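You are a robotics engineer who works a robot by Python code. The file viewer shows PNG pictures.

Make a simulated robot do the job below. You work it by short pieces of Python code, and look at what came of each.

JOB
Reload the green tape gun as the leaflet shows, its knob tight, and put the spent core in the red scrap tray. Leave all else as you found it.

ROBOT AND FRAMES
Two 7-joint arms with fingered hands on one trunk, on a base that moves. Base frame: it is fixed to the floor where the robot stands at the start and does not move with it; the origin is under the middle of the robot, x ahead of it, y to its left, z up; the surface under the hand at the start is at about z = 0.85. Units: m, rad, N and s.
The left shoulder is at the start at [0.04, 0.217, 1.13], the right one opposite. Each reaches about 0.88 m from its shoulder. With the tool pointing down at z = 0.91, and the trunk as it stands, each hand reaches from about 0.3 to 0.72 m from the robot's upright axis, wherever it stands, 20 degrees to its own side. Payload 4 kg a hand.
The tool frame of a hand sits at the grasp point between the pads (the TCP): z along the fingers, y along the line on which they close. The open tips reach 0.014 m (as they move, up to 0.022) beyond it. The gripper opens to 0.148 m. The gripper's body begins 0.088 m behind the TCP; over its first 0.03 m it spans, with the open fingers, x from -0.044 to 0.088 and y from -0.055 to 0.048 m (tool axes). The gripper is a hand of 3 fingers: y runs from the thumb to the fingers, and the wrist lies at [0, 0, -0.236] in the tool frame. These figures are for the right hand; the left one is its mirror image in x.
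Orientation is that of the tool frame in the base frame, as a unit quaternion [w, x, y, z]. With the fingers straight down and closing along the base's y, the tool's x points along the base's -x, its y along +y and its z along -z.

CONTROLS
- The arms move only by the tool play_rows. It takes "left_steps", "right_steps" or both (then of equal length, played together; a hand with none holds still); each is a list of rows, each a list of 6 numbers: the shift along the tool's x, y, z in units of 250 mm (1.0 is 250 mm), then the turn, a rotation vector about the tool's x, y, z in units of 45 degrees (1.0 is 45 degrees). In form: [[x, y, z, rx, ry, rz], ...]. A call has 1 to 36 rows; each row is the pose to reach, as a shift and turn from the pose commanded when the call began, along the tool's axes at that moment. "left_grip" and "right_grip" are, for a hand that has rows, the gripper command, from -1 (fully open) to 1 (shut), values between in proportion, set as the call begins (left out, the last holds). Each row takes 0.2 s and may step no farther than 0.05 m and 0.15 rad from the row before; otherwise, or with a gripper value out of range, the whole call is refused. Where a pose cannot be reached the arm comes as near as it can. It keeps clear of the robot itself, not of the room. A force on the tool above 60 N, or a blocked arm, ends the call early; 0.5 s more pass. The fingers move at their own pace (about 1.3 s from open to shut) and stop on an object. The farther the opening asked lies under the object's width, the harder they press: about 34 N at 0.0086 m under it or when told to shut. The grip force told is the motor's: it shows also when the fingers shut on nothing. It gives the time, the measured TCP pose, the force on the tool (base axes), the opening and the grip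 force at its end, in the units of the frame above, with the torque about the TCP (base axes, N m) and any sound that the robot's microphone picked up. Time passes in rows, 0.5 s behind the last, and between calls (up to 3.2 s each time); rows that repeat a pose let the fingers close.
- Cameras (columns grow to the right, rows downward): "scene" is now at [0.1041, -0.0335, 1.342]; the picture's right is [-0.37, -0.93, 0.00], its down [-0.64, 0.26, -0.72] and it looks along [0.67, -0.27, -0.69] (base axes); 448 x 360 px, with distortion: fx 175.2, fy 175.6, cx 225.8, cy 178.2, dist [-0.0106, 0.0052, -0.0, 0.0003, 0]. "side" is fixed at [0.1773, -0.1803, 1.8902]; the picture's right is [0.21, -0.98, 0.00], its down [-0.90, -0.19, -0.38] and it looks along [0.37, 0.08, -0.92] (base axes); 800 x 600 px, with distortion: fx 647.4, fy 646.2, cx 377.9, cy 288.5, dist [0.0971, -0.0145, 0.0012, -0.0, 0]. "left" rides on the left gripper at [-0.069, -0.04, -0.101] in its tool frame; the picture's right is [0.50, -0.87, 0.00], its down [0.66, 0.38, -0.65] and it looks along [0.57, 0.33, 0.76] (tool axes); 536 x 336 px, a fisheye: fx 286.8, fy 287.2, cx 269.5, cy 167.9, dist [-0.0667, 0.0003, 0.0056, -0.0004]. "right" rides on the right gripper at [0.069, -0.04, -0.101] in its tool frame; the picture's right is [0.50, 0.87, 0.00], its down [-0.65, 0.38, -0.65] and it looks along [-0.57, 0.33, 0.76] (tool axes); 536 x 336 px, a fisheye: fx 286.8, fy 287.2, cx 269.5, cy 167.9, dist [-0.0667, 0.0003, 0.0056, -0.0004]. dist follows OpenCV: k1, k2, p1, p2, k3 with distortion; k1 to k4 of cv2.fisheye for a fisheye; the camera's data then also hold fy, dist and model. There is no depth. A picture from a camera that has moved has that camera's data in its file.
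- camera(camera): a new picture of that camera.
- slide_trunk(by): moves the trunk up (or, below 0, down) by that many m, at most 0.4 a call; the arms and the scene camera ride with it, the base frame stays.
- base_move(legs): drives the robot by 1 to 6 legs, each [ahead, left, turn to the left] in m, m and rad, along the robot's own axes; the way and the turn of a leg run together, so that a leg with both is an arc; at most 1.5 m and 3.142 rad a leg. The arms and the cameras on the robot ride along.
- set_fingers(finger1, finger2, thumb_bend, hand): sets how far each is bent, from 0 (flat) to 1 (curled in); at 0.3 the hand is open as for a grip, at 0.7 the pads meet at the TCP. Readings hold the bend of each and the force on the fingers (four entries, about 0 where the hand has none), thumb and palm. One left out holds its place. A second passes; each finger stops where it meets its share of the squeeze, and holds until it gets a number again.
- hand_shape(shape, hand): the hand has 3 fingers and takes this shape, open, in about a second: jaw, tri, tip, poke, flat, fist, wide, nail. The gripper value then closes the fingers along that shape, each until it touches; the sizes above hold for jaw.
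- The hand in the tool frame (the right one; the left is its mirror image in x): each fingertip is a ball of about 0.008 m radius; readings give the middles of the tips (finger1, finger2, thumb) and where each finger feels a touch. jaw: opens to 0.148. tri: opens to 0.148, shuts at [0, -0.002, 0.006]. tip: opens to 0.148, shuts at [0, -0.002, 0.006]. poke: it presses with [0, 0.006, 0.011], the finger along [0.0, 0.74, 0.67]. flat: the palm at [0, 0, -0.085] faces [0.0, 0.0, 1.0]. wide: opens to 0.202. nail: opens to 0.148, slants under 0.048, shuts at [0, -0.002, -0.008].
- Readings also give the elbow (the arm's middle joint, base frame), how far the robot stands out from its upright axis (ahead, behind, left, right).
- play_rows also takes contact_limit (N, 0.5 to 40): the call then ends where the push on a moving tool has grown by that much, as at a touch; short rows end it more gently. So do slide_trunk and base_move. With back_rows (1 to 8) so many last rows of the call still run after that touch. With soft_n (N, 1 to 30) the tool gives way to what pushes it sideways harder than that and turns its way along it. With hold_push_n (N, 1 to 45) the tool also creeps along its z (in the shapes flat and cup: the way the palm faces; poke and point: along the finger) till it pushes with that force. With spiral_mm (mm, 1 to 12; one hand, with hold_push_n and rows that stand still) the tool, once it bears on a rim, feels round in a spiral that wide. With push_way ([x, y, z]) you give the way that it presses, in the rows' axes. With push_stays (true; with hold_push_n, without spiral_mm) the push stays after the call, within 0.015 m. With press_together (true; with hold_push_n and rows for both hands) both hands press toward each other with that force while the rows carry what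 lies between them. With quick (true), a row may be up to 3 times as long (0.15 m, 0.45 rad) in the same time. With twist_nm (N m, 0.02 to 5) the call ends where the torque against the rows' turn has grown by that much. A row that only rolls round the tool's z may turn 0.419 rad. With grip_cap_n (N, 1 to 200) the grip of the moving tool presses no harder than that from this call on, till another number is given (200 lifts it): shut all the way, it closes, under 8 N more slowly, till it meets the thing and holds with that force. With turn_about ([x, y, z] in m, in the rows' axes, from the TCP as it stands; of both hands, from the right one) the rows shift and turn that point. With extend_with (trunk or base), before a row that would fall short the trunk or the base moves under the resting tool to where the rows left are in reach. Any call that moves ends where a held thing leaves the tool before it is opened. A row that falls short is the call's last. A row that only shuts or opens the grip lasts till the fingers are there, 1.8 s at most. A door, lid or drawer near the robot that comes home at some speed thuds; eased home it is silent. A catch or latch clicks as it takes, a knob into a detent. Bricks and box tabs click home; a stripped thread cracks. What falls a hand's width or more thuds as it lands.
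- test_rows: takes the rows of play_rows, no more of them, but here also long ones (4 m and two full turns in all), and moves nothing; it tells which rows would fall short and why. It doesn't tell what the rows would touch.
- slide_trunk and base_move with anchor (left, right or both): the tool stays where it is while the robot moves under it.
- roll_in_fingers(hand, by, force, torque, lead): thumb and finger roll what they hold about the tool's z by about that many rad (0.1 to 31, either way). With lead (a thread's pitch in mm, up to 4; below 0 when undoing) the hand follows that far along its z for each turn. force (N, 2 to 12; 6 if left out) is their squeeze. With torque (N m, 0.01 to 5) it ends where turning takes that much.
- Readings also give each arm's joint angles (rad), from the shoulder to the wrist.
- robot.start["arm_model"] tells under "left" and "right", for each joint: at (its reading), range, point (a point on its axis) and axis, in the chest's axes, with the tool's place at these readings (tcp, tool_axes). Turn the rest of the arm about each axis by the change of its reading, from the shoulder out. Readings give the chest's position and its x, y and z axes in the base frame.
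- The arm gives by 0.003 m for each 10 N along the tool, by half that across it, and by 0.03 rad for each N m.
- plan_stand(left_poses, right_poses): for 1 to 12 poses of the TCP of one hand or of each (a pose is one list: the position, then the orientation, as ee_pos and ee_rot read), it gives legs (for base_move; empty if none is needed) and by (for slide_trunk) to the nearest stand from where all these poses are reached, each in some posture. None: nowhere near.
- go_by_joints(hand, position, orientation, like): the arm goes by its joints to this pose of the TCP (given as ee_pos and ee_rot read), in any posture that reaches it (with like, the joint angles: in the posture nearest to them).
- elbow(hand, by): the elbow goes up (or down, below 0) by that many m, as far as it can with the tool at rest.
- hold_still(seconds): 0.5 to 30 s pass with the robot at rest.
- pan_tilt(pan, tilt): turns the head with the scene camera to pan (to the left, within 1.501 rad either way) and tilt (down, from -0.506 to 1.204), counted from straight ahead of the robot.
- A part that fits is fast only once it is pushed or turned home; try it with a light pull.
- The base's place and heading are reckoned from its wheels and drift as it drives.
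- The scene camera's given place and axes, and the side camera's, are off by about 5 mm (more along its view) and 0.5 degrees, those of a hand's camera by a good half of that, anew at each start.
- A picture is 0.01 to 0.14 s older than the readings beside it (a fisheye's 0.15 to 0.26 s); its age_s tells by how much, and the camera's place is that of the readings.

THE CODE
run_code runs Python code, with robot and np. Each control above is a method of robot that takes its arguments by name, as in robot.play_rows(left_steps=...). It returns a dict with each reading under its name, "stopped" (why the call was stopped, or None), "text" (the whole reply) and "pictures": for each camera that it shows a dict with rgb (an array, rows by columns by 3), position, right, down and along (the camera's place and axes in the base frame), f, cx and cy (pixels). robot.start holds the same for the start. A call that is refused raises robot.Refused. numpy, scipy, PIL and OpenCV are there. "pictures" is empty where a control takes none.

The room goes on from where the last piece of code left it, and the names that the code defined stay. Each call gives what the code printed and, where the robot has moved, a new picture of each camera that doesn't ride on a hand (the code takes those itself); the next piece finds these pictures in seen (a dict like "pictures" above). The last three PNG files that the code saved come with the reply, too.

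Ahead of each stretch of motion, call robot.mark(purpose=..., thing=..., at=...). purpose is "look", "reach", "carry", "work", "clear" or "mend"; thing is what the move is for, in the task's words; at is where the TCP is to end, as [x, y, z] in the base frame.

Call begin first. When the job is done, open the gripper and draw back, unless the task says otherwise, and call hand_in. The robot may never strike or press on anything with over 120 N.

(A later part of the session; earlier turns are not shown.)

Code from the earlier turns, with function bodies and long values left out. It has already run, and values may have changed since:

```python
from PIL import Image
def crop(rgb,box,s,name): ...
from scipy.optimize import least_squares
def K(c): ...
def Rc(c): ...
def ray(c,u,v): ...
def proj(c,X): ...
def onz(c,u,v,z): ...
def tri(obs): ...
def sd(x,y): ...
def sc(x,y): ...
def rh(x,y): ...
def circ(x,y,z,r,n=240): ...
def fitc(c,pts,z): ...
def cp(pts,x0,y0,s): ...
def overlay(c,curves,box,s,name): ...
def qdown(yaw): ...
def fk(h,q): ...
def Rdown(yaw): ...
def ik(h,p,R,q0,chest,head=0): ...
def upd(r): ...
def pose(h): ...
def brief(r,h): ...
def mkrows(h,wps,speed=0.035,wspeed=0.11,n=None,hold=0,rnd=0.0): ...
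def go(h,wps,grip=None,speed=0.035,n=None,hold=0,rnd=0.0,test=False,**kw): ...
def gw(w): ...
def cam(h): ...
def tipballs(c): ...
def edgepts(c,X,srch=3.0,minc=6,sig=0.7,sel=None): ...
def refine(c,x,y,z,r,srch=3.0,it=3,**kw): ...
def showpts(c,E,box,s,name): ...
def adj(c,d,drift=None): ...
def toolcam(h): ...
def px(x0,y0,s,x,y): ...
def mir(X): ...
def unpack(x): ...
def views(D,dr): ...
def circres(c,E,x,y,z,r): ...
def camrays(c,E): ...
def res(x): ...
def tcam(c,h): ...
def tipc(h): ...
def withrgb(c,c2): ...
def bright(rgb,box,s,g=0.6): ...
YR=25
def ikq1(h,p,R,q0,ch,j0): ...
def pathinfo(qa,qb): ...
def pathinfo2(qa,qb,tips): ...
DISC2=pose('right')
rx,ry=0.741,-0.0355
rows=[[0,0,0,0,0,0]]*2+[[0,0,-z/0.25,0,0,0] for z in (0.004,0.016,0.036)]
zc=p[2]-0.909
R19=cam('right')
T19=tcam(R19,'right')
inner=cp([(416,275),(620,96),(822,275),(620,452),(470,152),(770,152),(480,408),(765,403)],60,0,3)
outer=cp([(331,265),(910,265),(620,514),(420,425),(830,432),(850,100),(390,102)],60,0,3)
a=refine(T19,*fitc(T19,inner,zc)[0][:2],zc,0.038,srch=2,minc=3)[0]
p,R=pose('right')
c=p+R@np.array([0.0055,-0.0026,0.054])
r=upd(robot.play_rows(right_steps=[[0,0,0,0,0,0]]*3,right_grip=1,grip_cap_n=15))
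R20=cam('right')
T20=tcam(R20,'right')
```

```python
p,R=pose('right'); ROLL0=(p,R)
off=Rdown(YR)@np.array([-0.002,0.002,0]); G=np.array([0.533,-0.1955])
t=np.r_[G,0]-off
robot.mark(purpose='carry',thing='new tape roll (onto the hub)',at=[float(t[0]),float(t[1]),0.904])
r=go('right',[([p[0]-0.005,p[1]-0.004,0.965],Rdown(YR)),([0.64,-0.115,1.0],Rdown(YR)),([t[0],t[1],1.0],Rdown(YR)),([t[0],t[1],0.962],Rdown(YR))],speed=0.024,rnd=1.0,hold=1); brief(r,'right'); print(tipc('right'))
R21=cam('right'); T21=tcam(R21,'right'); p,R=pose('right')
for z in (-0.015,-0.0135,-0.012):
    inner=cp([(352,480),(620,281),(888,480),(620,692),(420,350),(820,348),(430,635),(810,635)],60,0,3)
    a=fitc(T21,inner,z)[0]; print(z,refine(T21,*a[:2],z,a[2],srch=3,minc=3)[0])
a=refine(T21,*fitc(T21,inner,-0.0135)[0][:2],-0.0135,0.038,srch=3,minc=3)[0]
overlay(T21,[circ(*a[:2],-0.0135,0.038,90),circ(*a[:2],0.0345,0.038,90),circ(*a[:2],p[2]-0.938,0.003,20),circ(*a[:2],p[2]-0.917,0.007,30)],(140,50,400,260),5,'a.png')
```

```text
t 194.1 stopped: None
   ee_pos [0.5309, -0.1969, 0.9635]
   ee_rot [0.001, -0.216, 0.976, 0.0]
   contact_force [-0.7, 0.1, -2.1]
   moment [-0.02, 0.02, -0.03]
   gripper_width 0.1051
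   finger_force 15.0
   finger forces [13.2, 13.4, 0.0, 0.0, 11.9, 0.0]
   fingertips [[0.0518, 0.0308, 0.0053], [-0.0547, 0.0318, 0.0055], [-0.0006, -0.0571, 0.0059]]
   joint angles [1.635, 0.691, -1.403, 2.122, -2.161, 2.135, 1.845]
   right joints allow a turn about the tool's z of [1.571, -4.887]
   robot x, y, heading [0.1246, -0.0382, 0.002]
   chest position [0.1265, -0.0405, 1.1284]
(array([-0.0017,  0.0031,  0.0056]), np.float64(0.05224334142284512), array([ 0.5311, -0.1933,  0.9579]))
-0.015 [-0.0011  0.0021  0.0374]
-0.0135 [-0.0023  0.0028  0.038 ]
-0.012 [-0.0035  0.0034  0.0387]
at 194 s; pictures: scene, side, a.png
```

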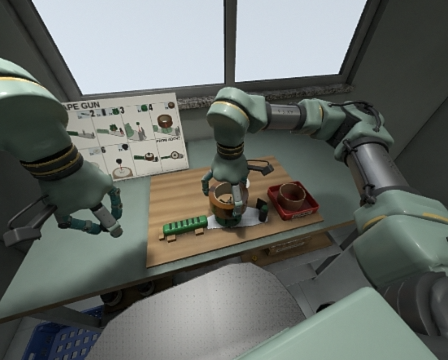

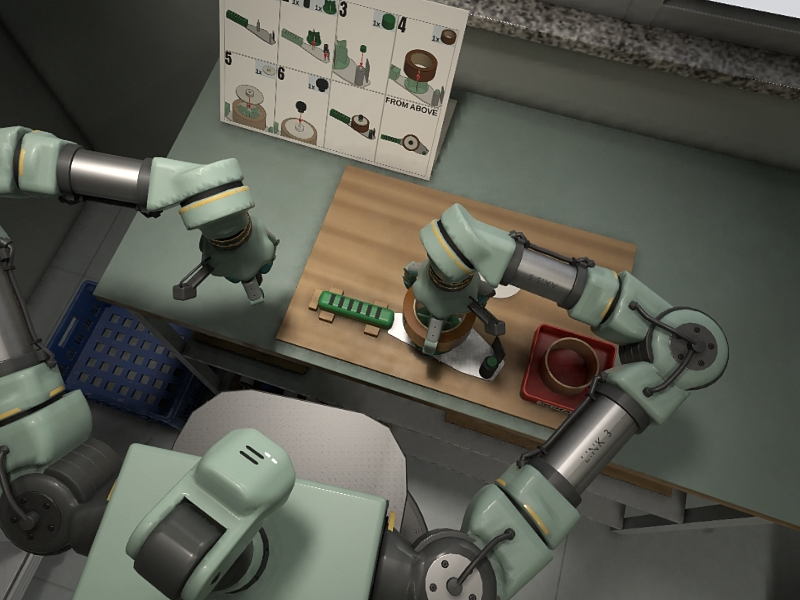

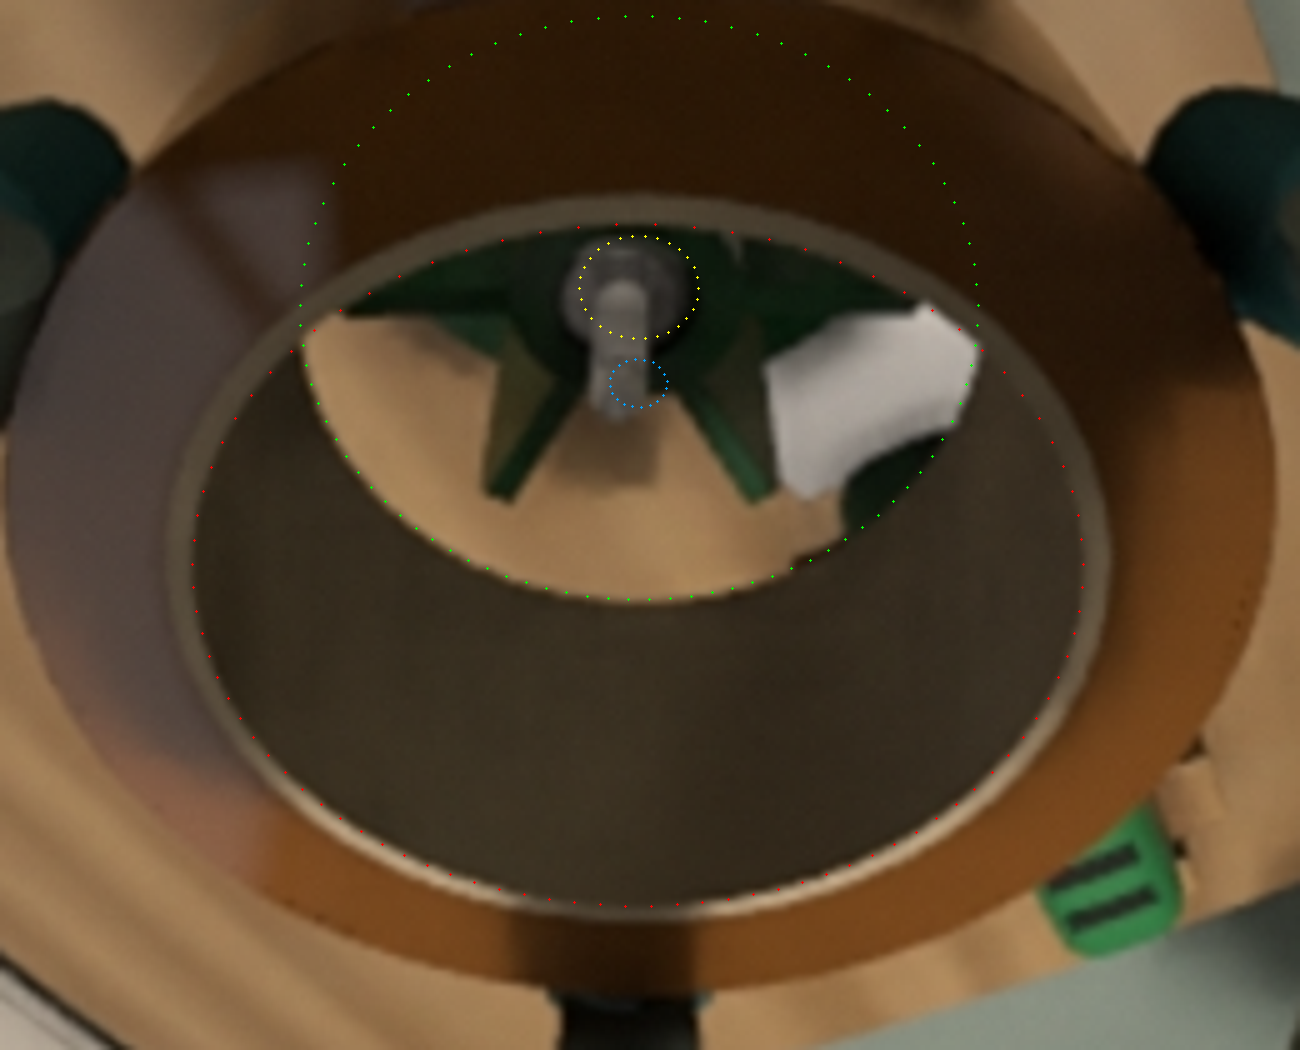

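```python
s1=onz(T21,*px(140,50,5,624,296),p[2]-0.917); s2=onz(T21,*px(140,50,5,616,398),p[2]-0.938); print(s1,s2,a)
d=(s1[:2]+s2[:2])/2-a[:2]; c=p+R@np.r_[d,0]; print(d,c)
r=go('right',[([c[0],c[1],0.956],Rdown(YR)),([c[0],c[1],0.897],Rdown(YR))],speed=0.006,contact_limit=7); brief(r,'right')
R22=cam('right'); T22=tcam(R22,'right')
overlay(T22,[circ(*a[:2],-0.0135,0.038,90)],(60,0,480,320),3,'a.png')
L22=cam('left'); crop(L22['rgb'],(0,130,140,260),7,'b.png')
```

```text
[-0.0041  0.0017  0.0465] [-0.005   0.0016  0.0255] [-0.0023  0.0028  0.038 ]
[-0.0023 -0.0011] [ 0.5334 -0.197   0.9635]
t 197.8 stopped: stopped in row 15 (right hand): the force on the tool changed by as much as was asked; the commanded pose now lies on the row's line, as far along as the tool got
   ee_pos [0.5352, -0.1984, 0.9042]
   ee_rot [0.001, -0.216, 0.976, 0.001]
   contact_force [-1.5, -0.9, -0.6]
   moment [0.03, 0.0, 0.01]
   gripper_width 0.1049
   finger_force 15.2
   finger forces [14.5, 13.5, 0.0, 0.0, 11.9, 0.0]
   fingertips [[0.0518, 0.0308, 0.0053], [-0.0547, 0.0318, 0.0055], [-0.0006, -0.0571, 0.0059]]
   joint angles [1.511, 0.696, -1.452, 2.136, -2.258, 2.044, 1.887]
   right joints allow a turn about the tool's z of [1.571, -5.061]
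   robot x, y, heading [0.1246, -0.0382, 0.002]
   chest position [0.1263, -0.0406, 1.1284]
   stopped in row 15 (right hand) the force on the tool changed by as much as was asked; the commanded pose now lies on the row's line, as far along as the tool got
at 198 s; pictures: scene, side, a.png, b.png
```

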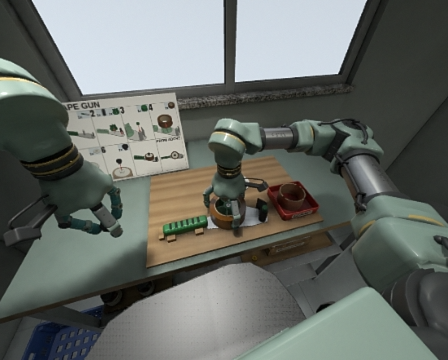

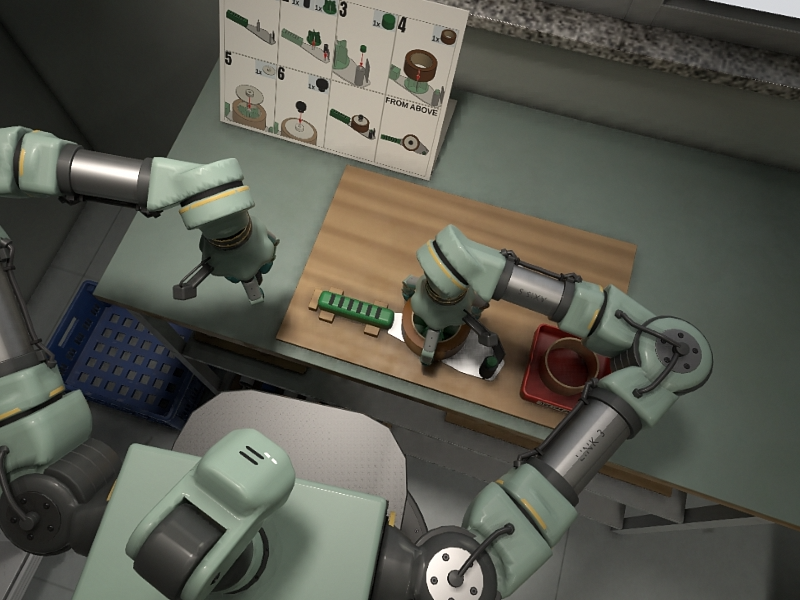

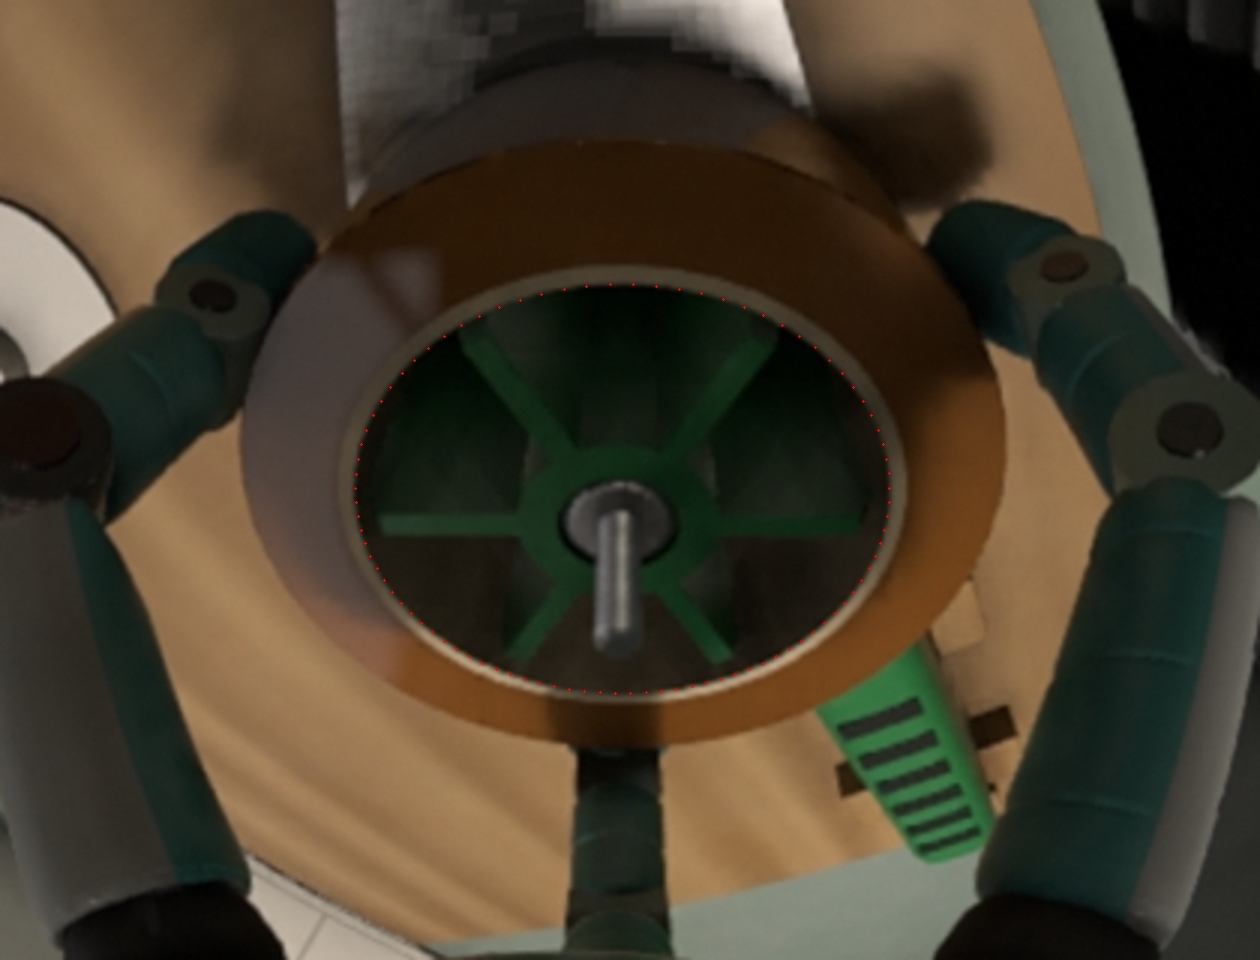

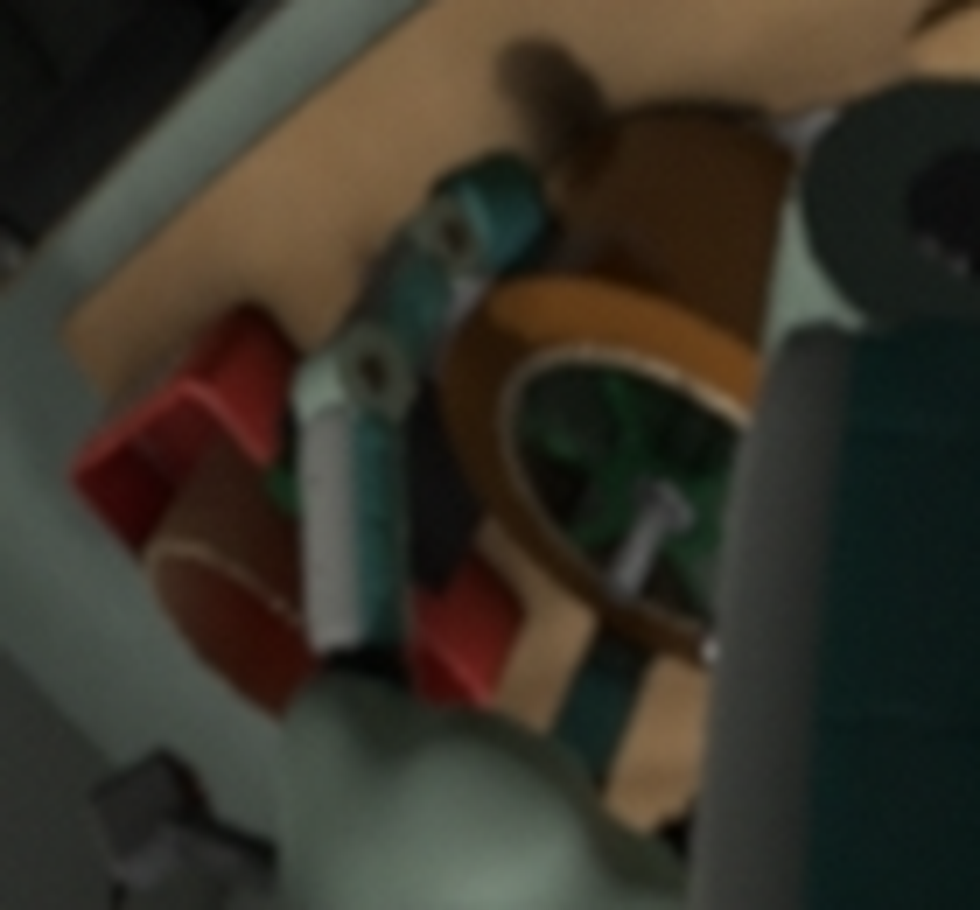

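```python
p,R=pose('right')
robot.mark(purpose='clear',thing='new tape roll',at=[float(p[0]),float(p[1]),0.965])
rows=[[0,0,0,0,0,0]]*2+[[0,0,-z/0.25,0,0,0] for z in (0.004,0.016,0.036,0.06)]
r=upd(robot.play_rows(right_steps=rows,right_grip=gw(0.126))); print(r['stopped'],r['right_ee_pos'],r['right_gripper_width'],r['right_contact_force'])
dc=DISC2[0]+DISC2[1]@np.array([-0.001,-0.0012,0]); print(dc)
robot.mark(purpose='reach',thing='flange disc',at=[float(dc[0]),float(dc[1]),0.863])
r=go('right',[([0.62,-0.26,0.975],Rdown(YR)),([dc[0],dc[1],0.945],Rdown(YR)),([dc[0],dc[1],0.895],Rdown(YR))],grip=gw(0.042),speed=0.026,rnd=1.0); brief(r,'right')
R23=cam('right'); T23=tcam(R23,'right'); p,R=pose('right'); zc=p[2]-0.863
for dz in (-0.002,0,0.002): print(dz,refine(T23,0,0,zc+dz,0.045,srch=7,minc=3)[0])
a=refine(T23,0,0,zc,0.045,srch=7,minc=3)[0]
overlay(T23,[circ(*a[:2],zc,0.045,90),circ(*a[:2],zc-0.01,0.013,60)]+tipballs(T23),(130,0,410,250),4.5,'a.png')
```

```text
None [0.5344, -0.198, 0.9641] 0.1252 [0.2, 0.1, 0.1]
[ 0.6582 -0.287   0.8628]
t 203.3 stopped: None
   ee_pos [0.658, -0.2874, 0.8929]
   ee_rot [-0.002, -0.217, 0.976, 0.001]
   contact_force [0.2, 0.6, 0.3]
   moment [0.0, 0.01, 0.02]
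   gripper_width 0.0401
   finger_force 0.1
   finger forces [0.0, 0.0, 0.1, 0.1, 0.0, 0.0]
   fingertips [[0.0247, 0.0154, -0.0081], [-0.0244, 0.0143, -0.0079], [-0.0002, -0.0288, -0.0078]]
   joint angles [1.559, 0.745, -1.543, 1.621, -2.21, 1.936, 1.382]
   right joints allow a turn about the tool's z of [1.92, -4.538]
   robot x, y, heading [0.1246, -0.0382, 0.002]
   chest position [0.1266, -0.0408, 1.1284]
-0.002 [-0.0002  0.0014  0.0446]
0 [-0.0013  0.002   0.0453]
0.002 [-0.0024  0.0026  0.046 ]
at 203 s; pictures: scene, side, a.png
```

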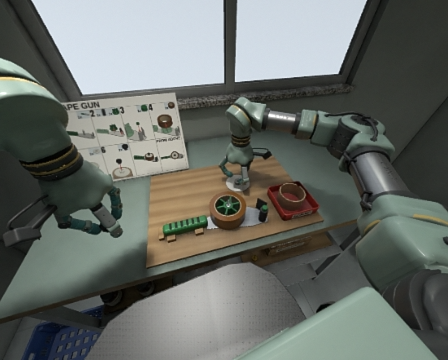

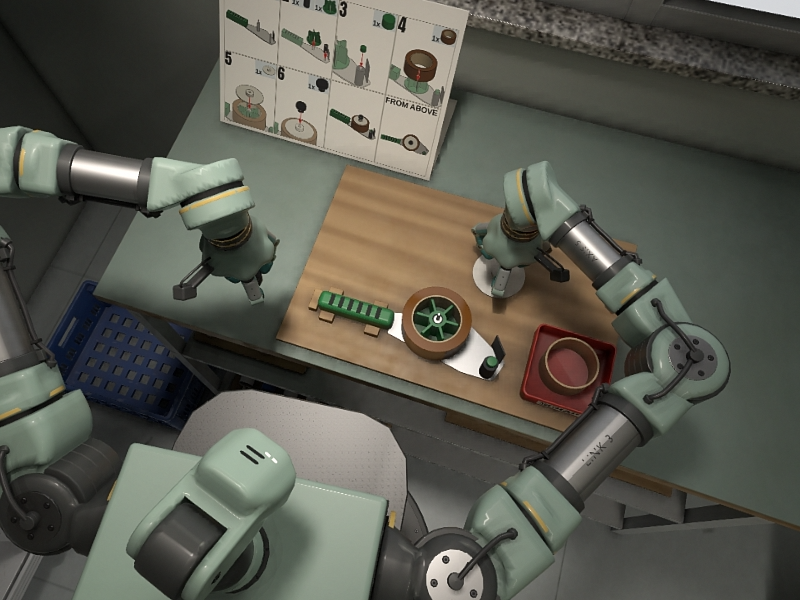

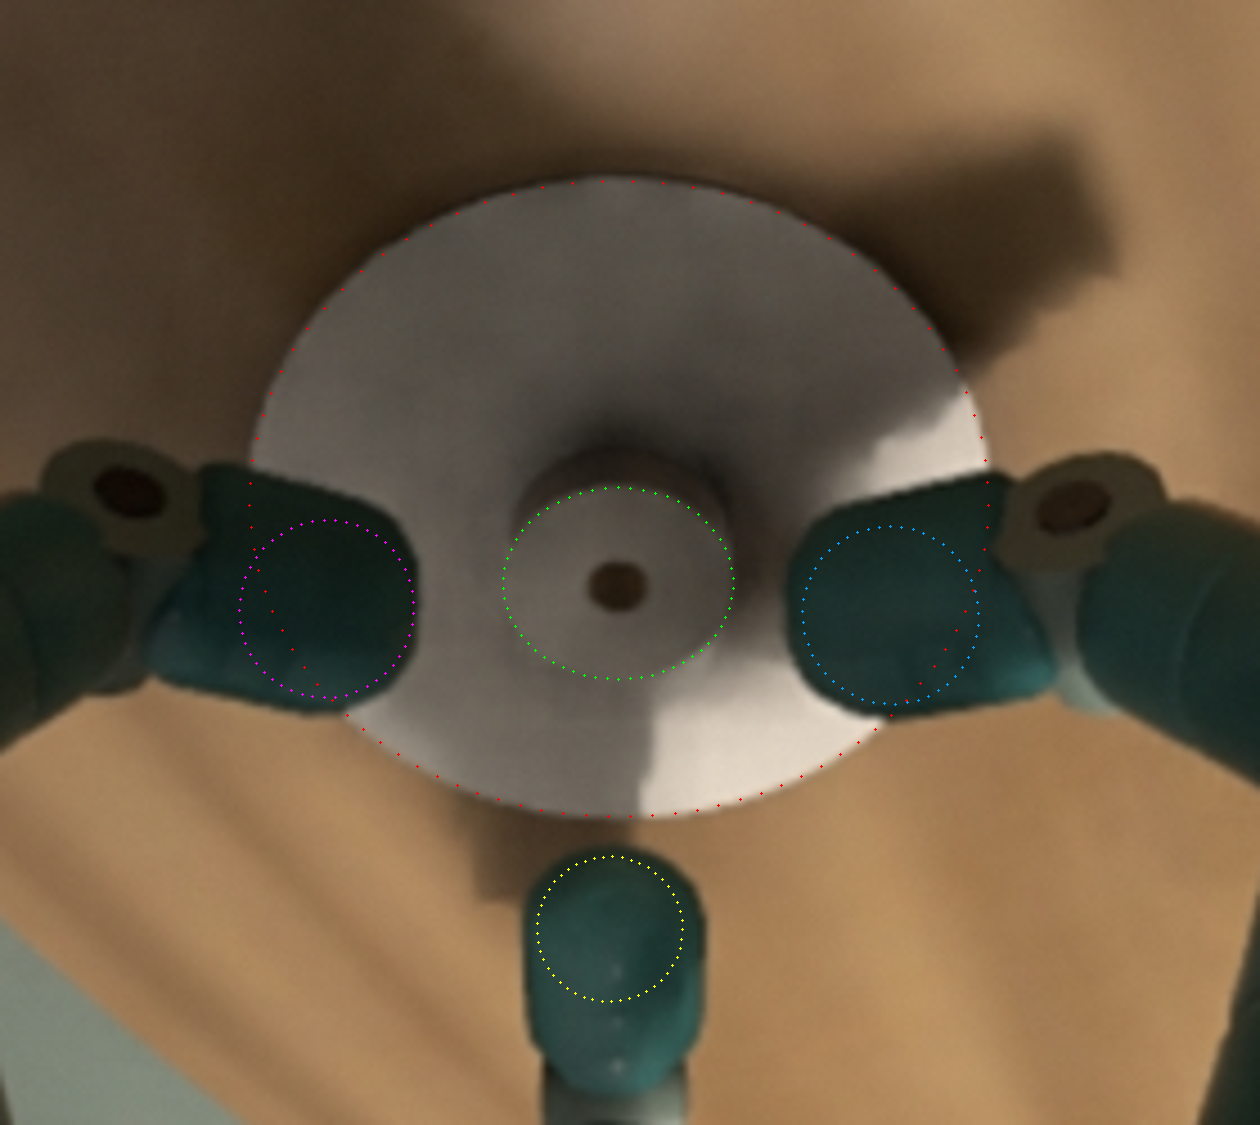

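```python
S23=cam('side'); L23=cam('left')
c=p+R@np.array([-0.0005,0.0025,0])
r=go('right',[([c[0],c[1],0.875],Rdown(YR)),([c[0],c[1],0.857],Rdown(YR))],speed=0.008,contact_limit=3); print(r['stopped'],r['right_ee_pos'],r['right_contact_force'],r.get('right_touch'))
r=upd(robot.play_rows(right_steps=[[0,0,0,0,0,0]]*4,right_grip=1,grip_cap_n=8,hold_push_n=2)); brief(r,'right'); print(r.get('right_touch'))
R24=cam('right'); T24=tcam(R24,'right')
overlay(T24,[circ(0,0,0.001,0.045,90),circ(0,0,-0.009,0.013,60)],(130,30,410,280),4.5,'a.png')
# stud against the roll, from the picture with the roll seated
ai=refine(T22,-0.0023,0.0028,-0.0135,0.038,srch=2,minc=3)[0]; ao=refine(T22,-0.0023,0.0028,-0.0135,0.056,srch=3,minc=2)[0]; print(ai,ao)
overlay(T22,[circ(*ai[:2],-0.0135,0.007,40),circ(*ai[:2],-0.0135,0.003,20),circ(*ai[:2],-0.034,0.003,20)],(230,140,300,230),12,'b.png')
```

```text
stopped in row 6 (right hand): the force on the tool changed by as much as was asked; the commanded pose now lies on the row's line, as far along as the tool got [0.6582, -0.2858, 0.8656] [-0.1, 0.5, 1.2] [[0.0229, 0.0108, 0.0001], [-0.0215, 0.0109, 0.0007], None]
t 208.2 stopped: None
   ee_pos [0.658, -0.2852, 0.864]
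   ee_rot [-0.001, -0.216, 0.976, 0.001]
   contact_force [-1.7, -0.3, 3.2]
   moment [-0.02, 0.02, -0.04]
   gripper_width 0.0219
   finger_force 7.9
   finger forces [7.5, 5.9, 0.0, 0.0, 8.1, 0.1]
   fingertips [[0.0153, 0.0086, -0.0098], [-0.0142, 0.0078, -0.0092], [0.0001, -0.02, -0.0087]]
   joint angles [1.497, 0.74, -1.541, 1.618, -2.231, 1.883, 1.412]
   right joints allow a turn about the tool's z of [1.92, -4.538]
   robot x, y, heading [0.1246, -0.0382, 0.002]
   chest position [0.1261, -0.0406, 1.1284]
[[0.0118, 0.0047, -0.0055], [-0.0105, 0.0038, -0.0071], [0.0003, -0.0148, -0.0076]]
[-0.0023  0.0027  0.0381] [-0.0021  0.0028  0.0557]
at 208 s; pictures: scene, side, a.png, b.png
```

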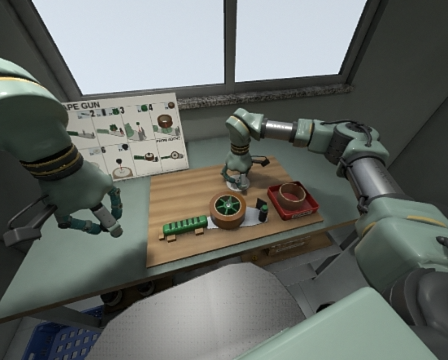

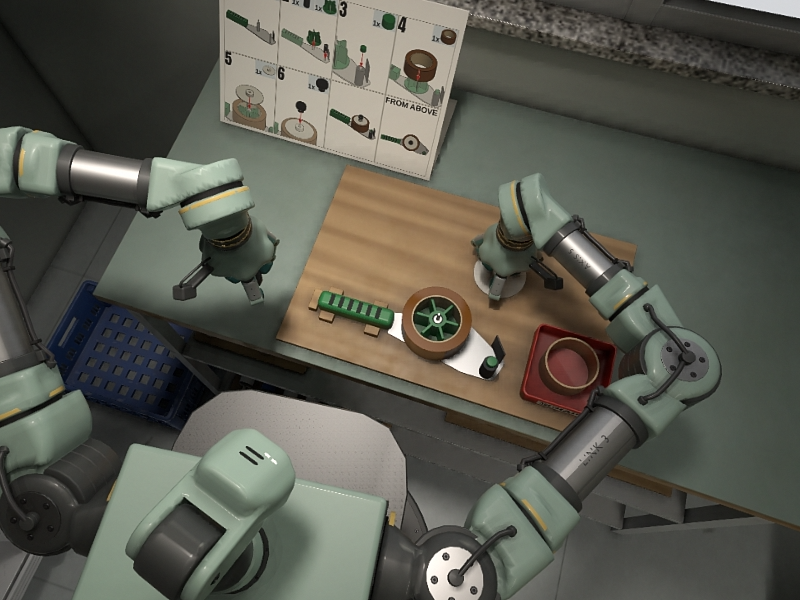

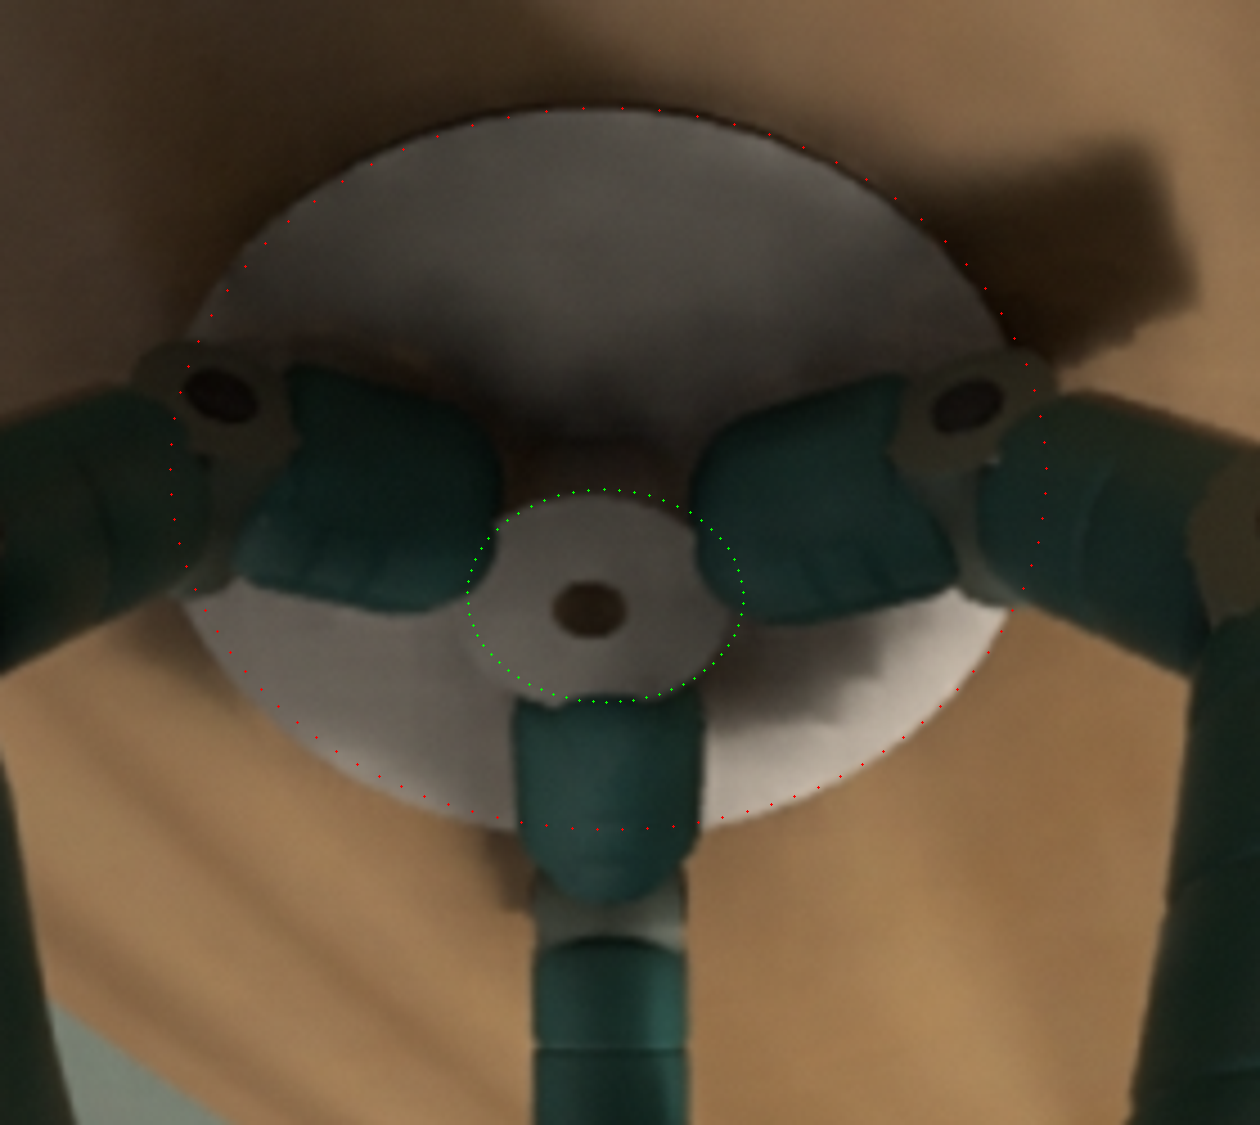

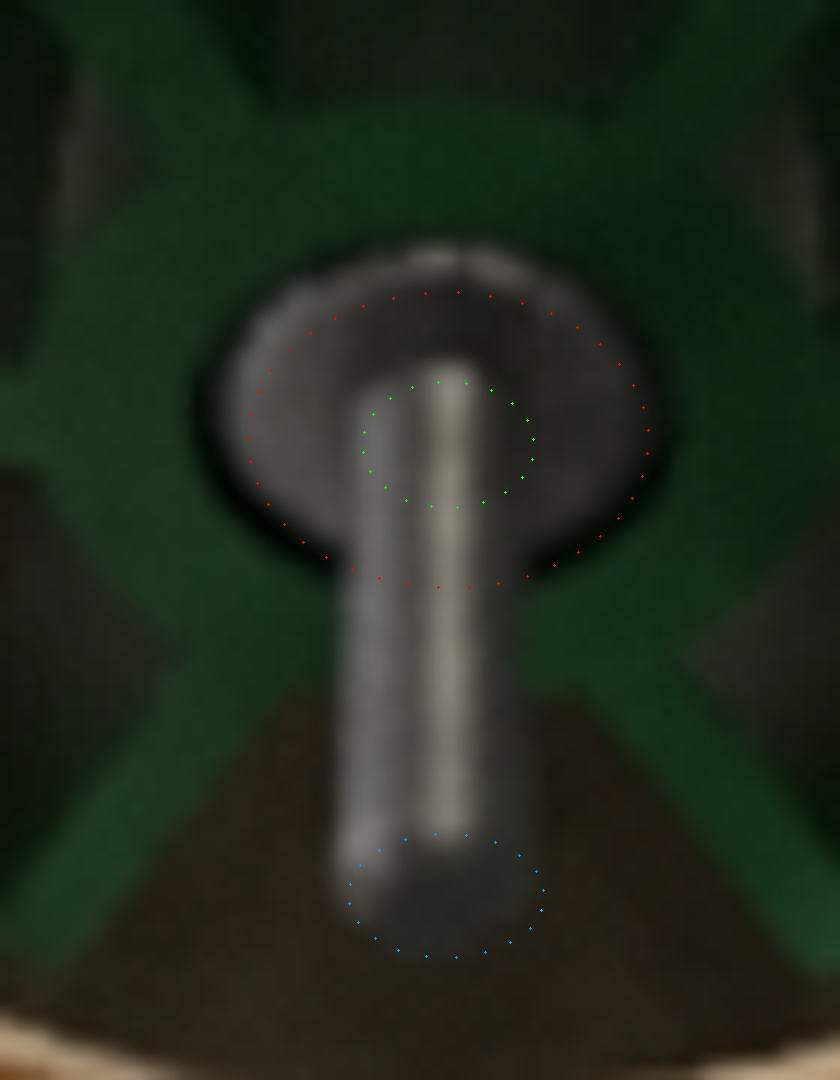

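```python
p,R=pose('right')
robot.mark(purpose='carry',thing='flange disc (onto the stud)',at=[0.5336,-0.195,0.92])
r=go('right',[([p[0],p[1],0.90],Rdown(YR)),([p[0]-0.015,p[1]+0.011,0.968],Rdown(YR)),([0.5336,-0.195,0.968],Rdown(YR)),([0.5336,-0.195,0.948],Rdown(YR))],speed=0.02,rnd=0.9,hold=1); brief(r,'right')
R25=cam('right'); T25=tcam(R25,'right'); p,R=pose('right'); zc=p[2]-0.9177
ad=refine(T25,-0.001,-0.001,0.001,0.045,srch=3,minc=3)[0]; print('disc',ad)
hole=onz(T25,*px(130,30,4.5,590,610),-0.009); print('hole',hole)
im=bright(R25['rgb'],(130,0,410,280),4.5,0.7)
T25b=dict(T25); T25b['rgb']=((R25['rgb']/255.)**0.65*255).astype(np.uint8)
overlay(T25b,[circ(*hole[:2],zc,0.0557,120),circ(*hole[:2],zc,0.0381,120),circ(*ad[:2],0.001,0.045,90),circ(*hole,0.0035,20)],(120,0,420,280),4.5,'a.png')
L25=cam('left'); Image.fromarray(bright(L25['rgb'],(40,150,130,240),10,0.7)).save('b.png')
```

```text
t 212.5 stopped: None
   ee_pos [0.5328, -0.1954, 0.9461]
   ee_rot [-0.001, -0.217, 0.976, 0.001]
   contact_force [0.5, -0.4, -0.3]
   moment [-0.04, -0.03, 0.02]
   gripper_width 0.0216
   finger_force 5.4
   finger forces [4.2, 4.1, 0.0, 0.0, 5.5, 0.0]
   fingertips [[0.0149, 0.0086, -0.0085], [-0.0146, 0.0081, -0.0088], [0.0001, -0.02, -0.0087]]
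   joint angles [1.602, 0.684, -1.419, 2.122, -2.183, 2.107, 1.861]
   right joints allow a turn about the tool's z of [1.571, -5.061]
   robot x, y, heading [0.1246, -0.0382, 0.002]
   chest position [0.1264, -0.0404, 1.1284]
disc [-0.0013 -0.001   0.0459]
hole [-0.0014 -0.0009 -0.009 ]
at 212 s; pictures: scene, side, a.png, b.png
```

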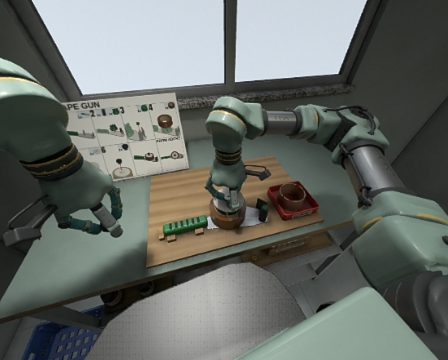

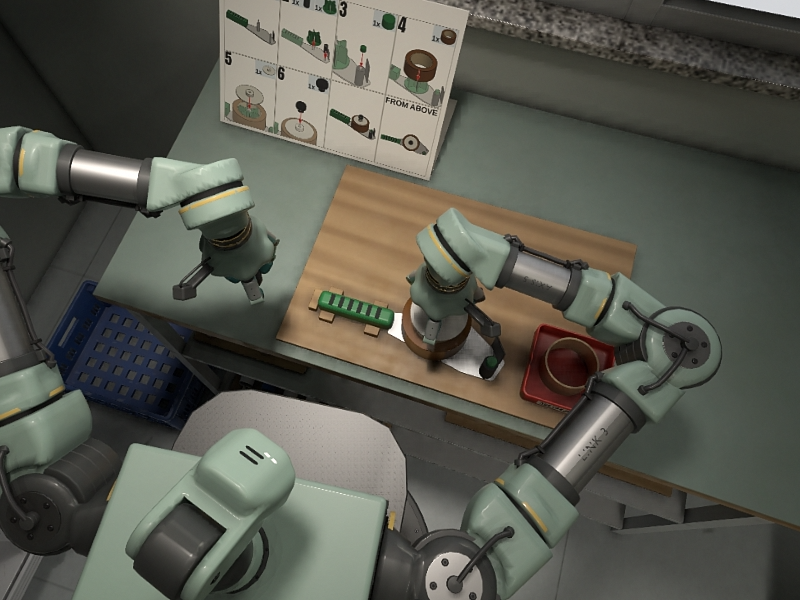

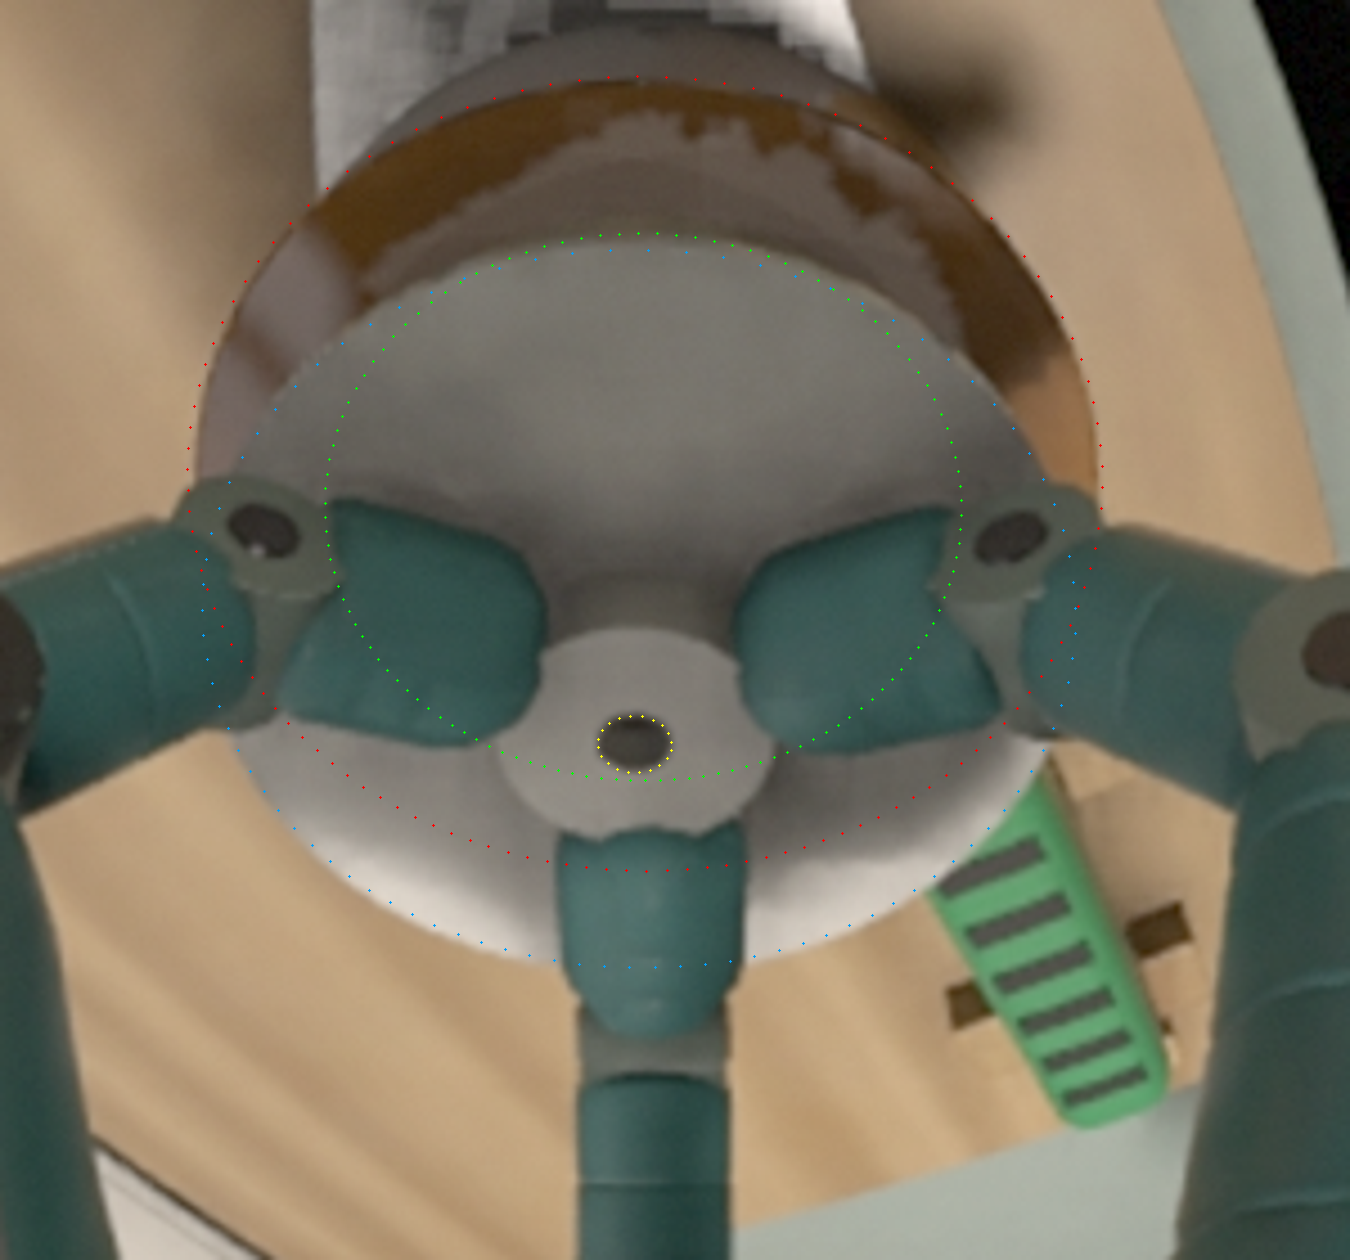

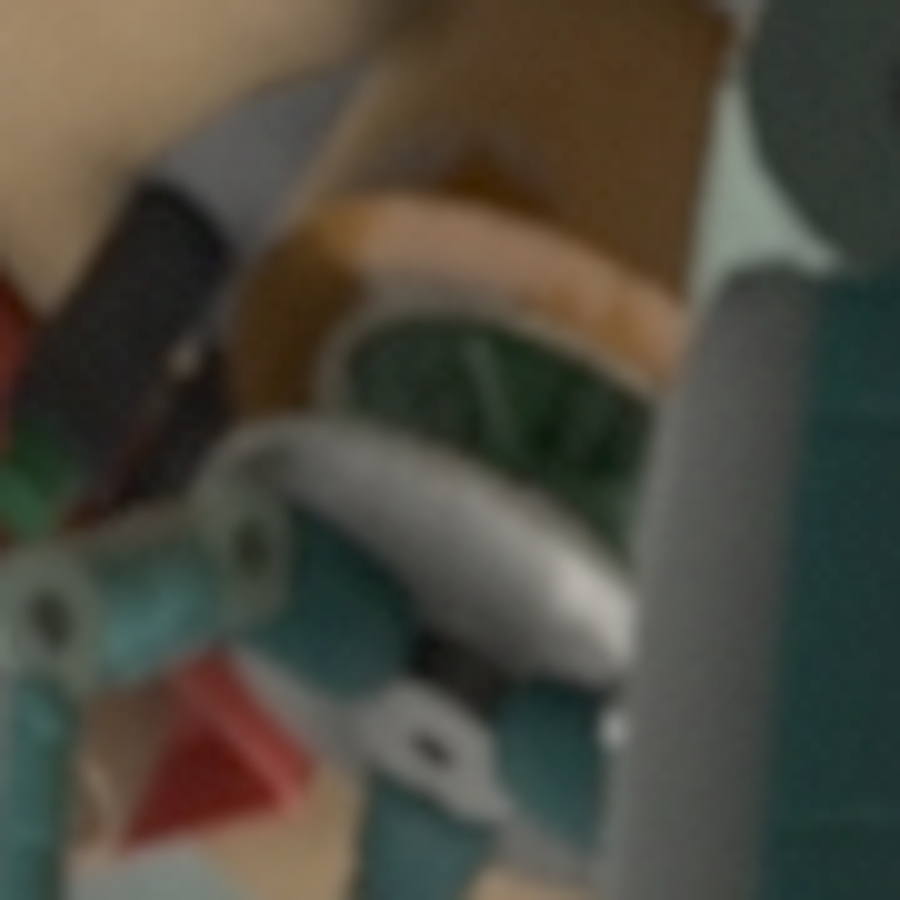

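```python
pts_=cp([(197,460),(207,380),(240,305),(310,213),(380,152),(470,106),(560,86),(650,81),(740,91),(830,117),(920,160),(1000,232),(1055,312),(1088,400),(1098,470)],120,0,4.5)
def fitz(c,E,r,x0):
    f=least_squares(lambda q:[np.hypot(*(onz(c,u,v,q[2])[:2]-q[:2]))-r for u,v in E],x0,loss='cauchy',f_scale=0.0004,x_scale=0.001); return f.x,np.abs(f.fun).mean()
q,e=fitz(T25,pts_,0.0557,[0,0,zc]); print(q,e)
E=edgepts(T25,circ(*q,0.0557,180),srch=1.5,minc=3,sel=lambda p:p[1]<103); q2,e=fitz(T25,E,0.0557,q); print(q2,e,len(E),'zc',zc)
d=np.r_[(q[:2]+q2[:2])/2-hole[:2]+[0.0002,-0.0004],0]; print(d)
```

```text
[-0.002  -0.0003  0.0307] 0.00017248702626165662
[-0.0019 -0.0005  0.03  ] 0.00016665416979440179 71 zc 0.028400000000000092
[-0.0003  0.      0.    ]
at 212 s; pictures: none, as the robot has not moved
```

```python
p,R=pose('right'); c=p+R@d
r=go('right',[([c[0],c[1],p[2]-0.003],Rdown(YR)),([c[0],c[1],0.913],Rdown(YR))],speed=0.004,contact_limit=3); brief(r,'right')
R26=cam('right'); T26=tcam(R26,'right')
Image.fromarray(bright(R26['rgb'],(120,0,420,290),4.2,0.7)).save('a.png')
L26=cam('left'); Image.fromarray(bright(L26['rgb'],(40,150,130,240),10,0.7)).save('b.png')
```

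```text
t 215.1 stopped: stopped in row 11 (right hand): the force on the tool changed by as much as was asked; the commanded pose now lies on the row's line, as far along as the tool got
   ee_pos [0.5344, -0.1946, 0.9207]
   ee_rot [0.002, -0.218, 0.976, -0.002]
   contact_force [-1.2, -0.4, 1.9]
   moment [0.0, -0.01, -0.03]
   gripper_width 0.022
   finger_force 6.7
   finger forces [6.2, 5.0, 0.0, 0.0, 7.1, 0.1]
   fingertips [[0.0149, 0.0091, -0.0095], [-0.0146, 0.0081, -0.0088], [0.0001, -0.02, -0.0087]]
   joint angles [1.55, 0.686, -1.442, 2.138, -2.232, 2.068, 1.887]
   right joints allow a turn about the tool's z of [1.571, -5.061]
   robot x, y, heading [0.1246, -0.0382, 0.002]
   chest position [0.1263, -0.0404, 1.1284]
   stopped in row 11 (right hand) the force on the tool changed by as much as was asked; the commanded pose now lies on the row's line, as far along as the tool got
at 215 s; pictures: scene, side, a.png, b.png
```

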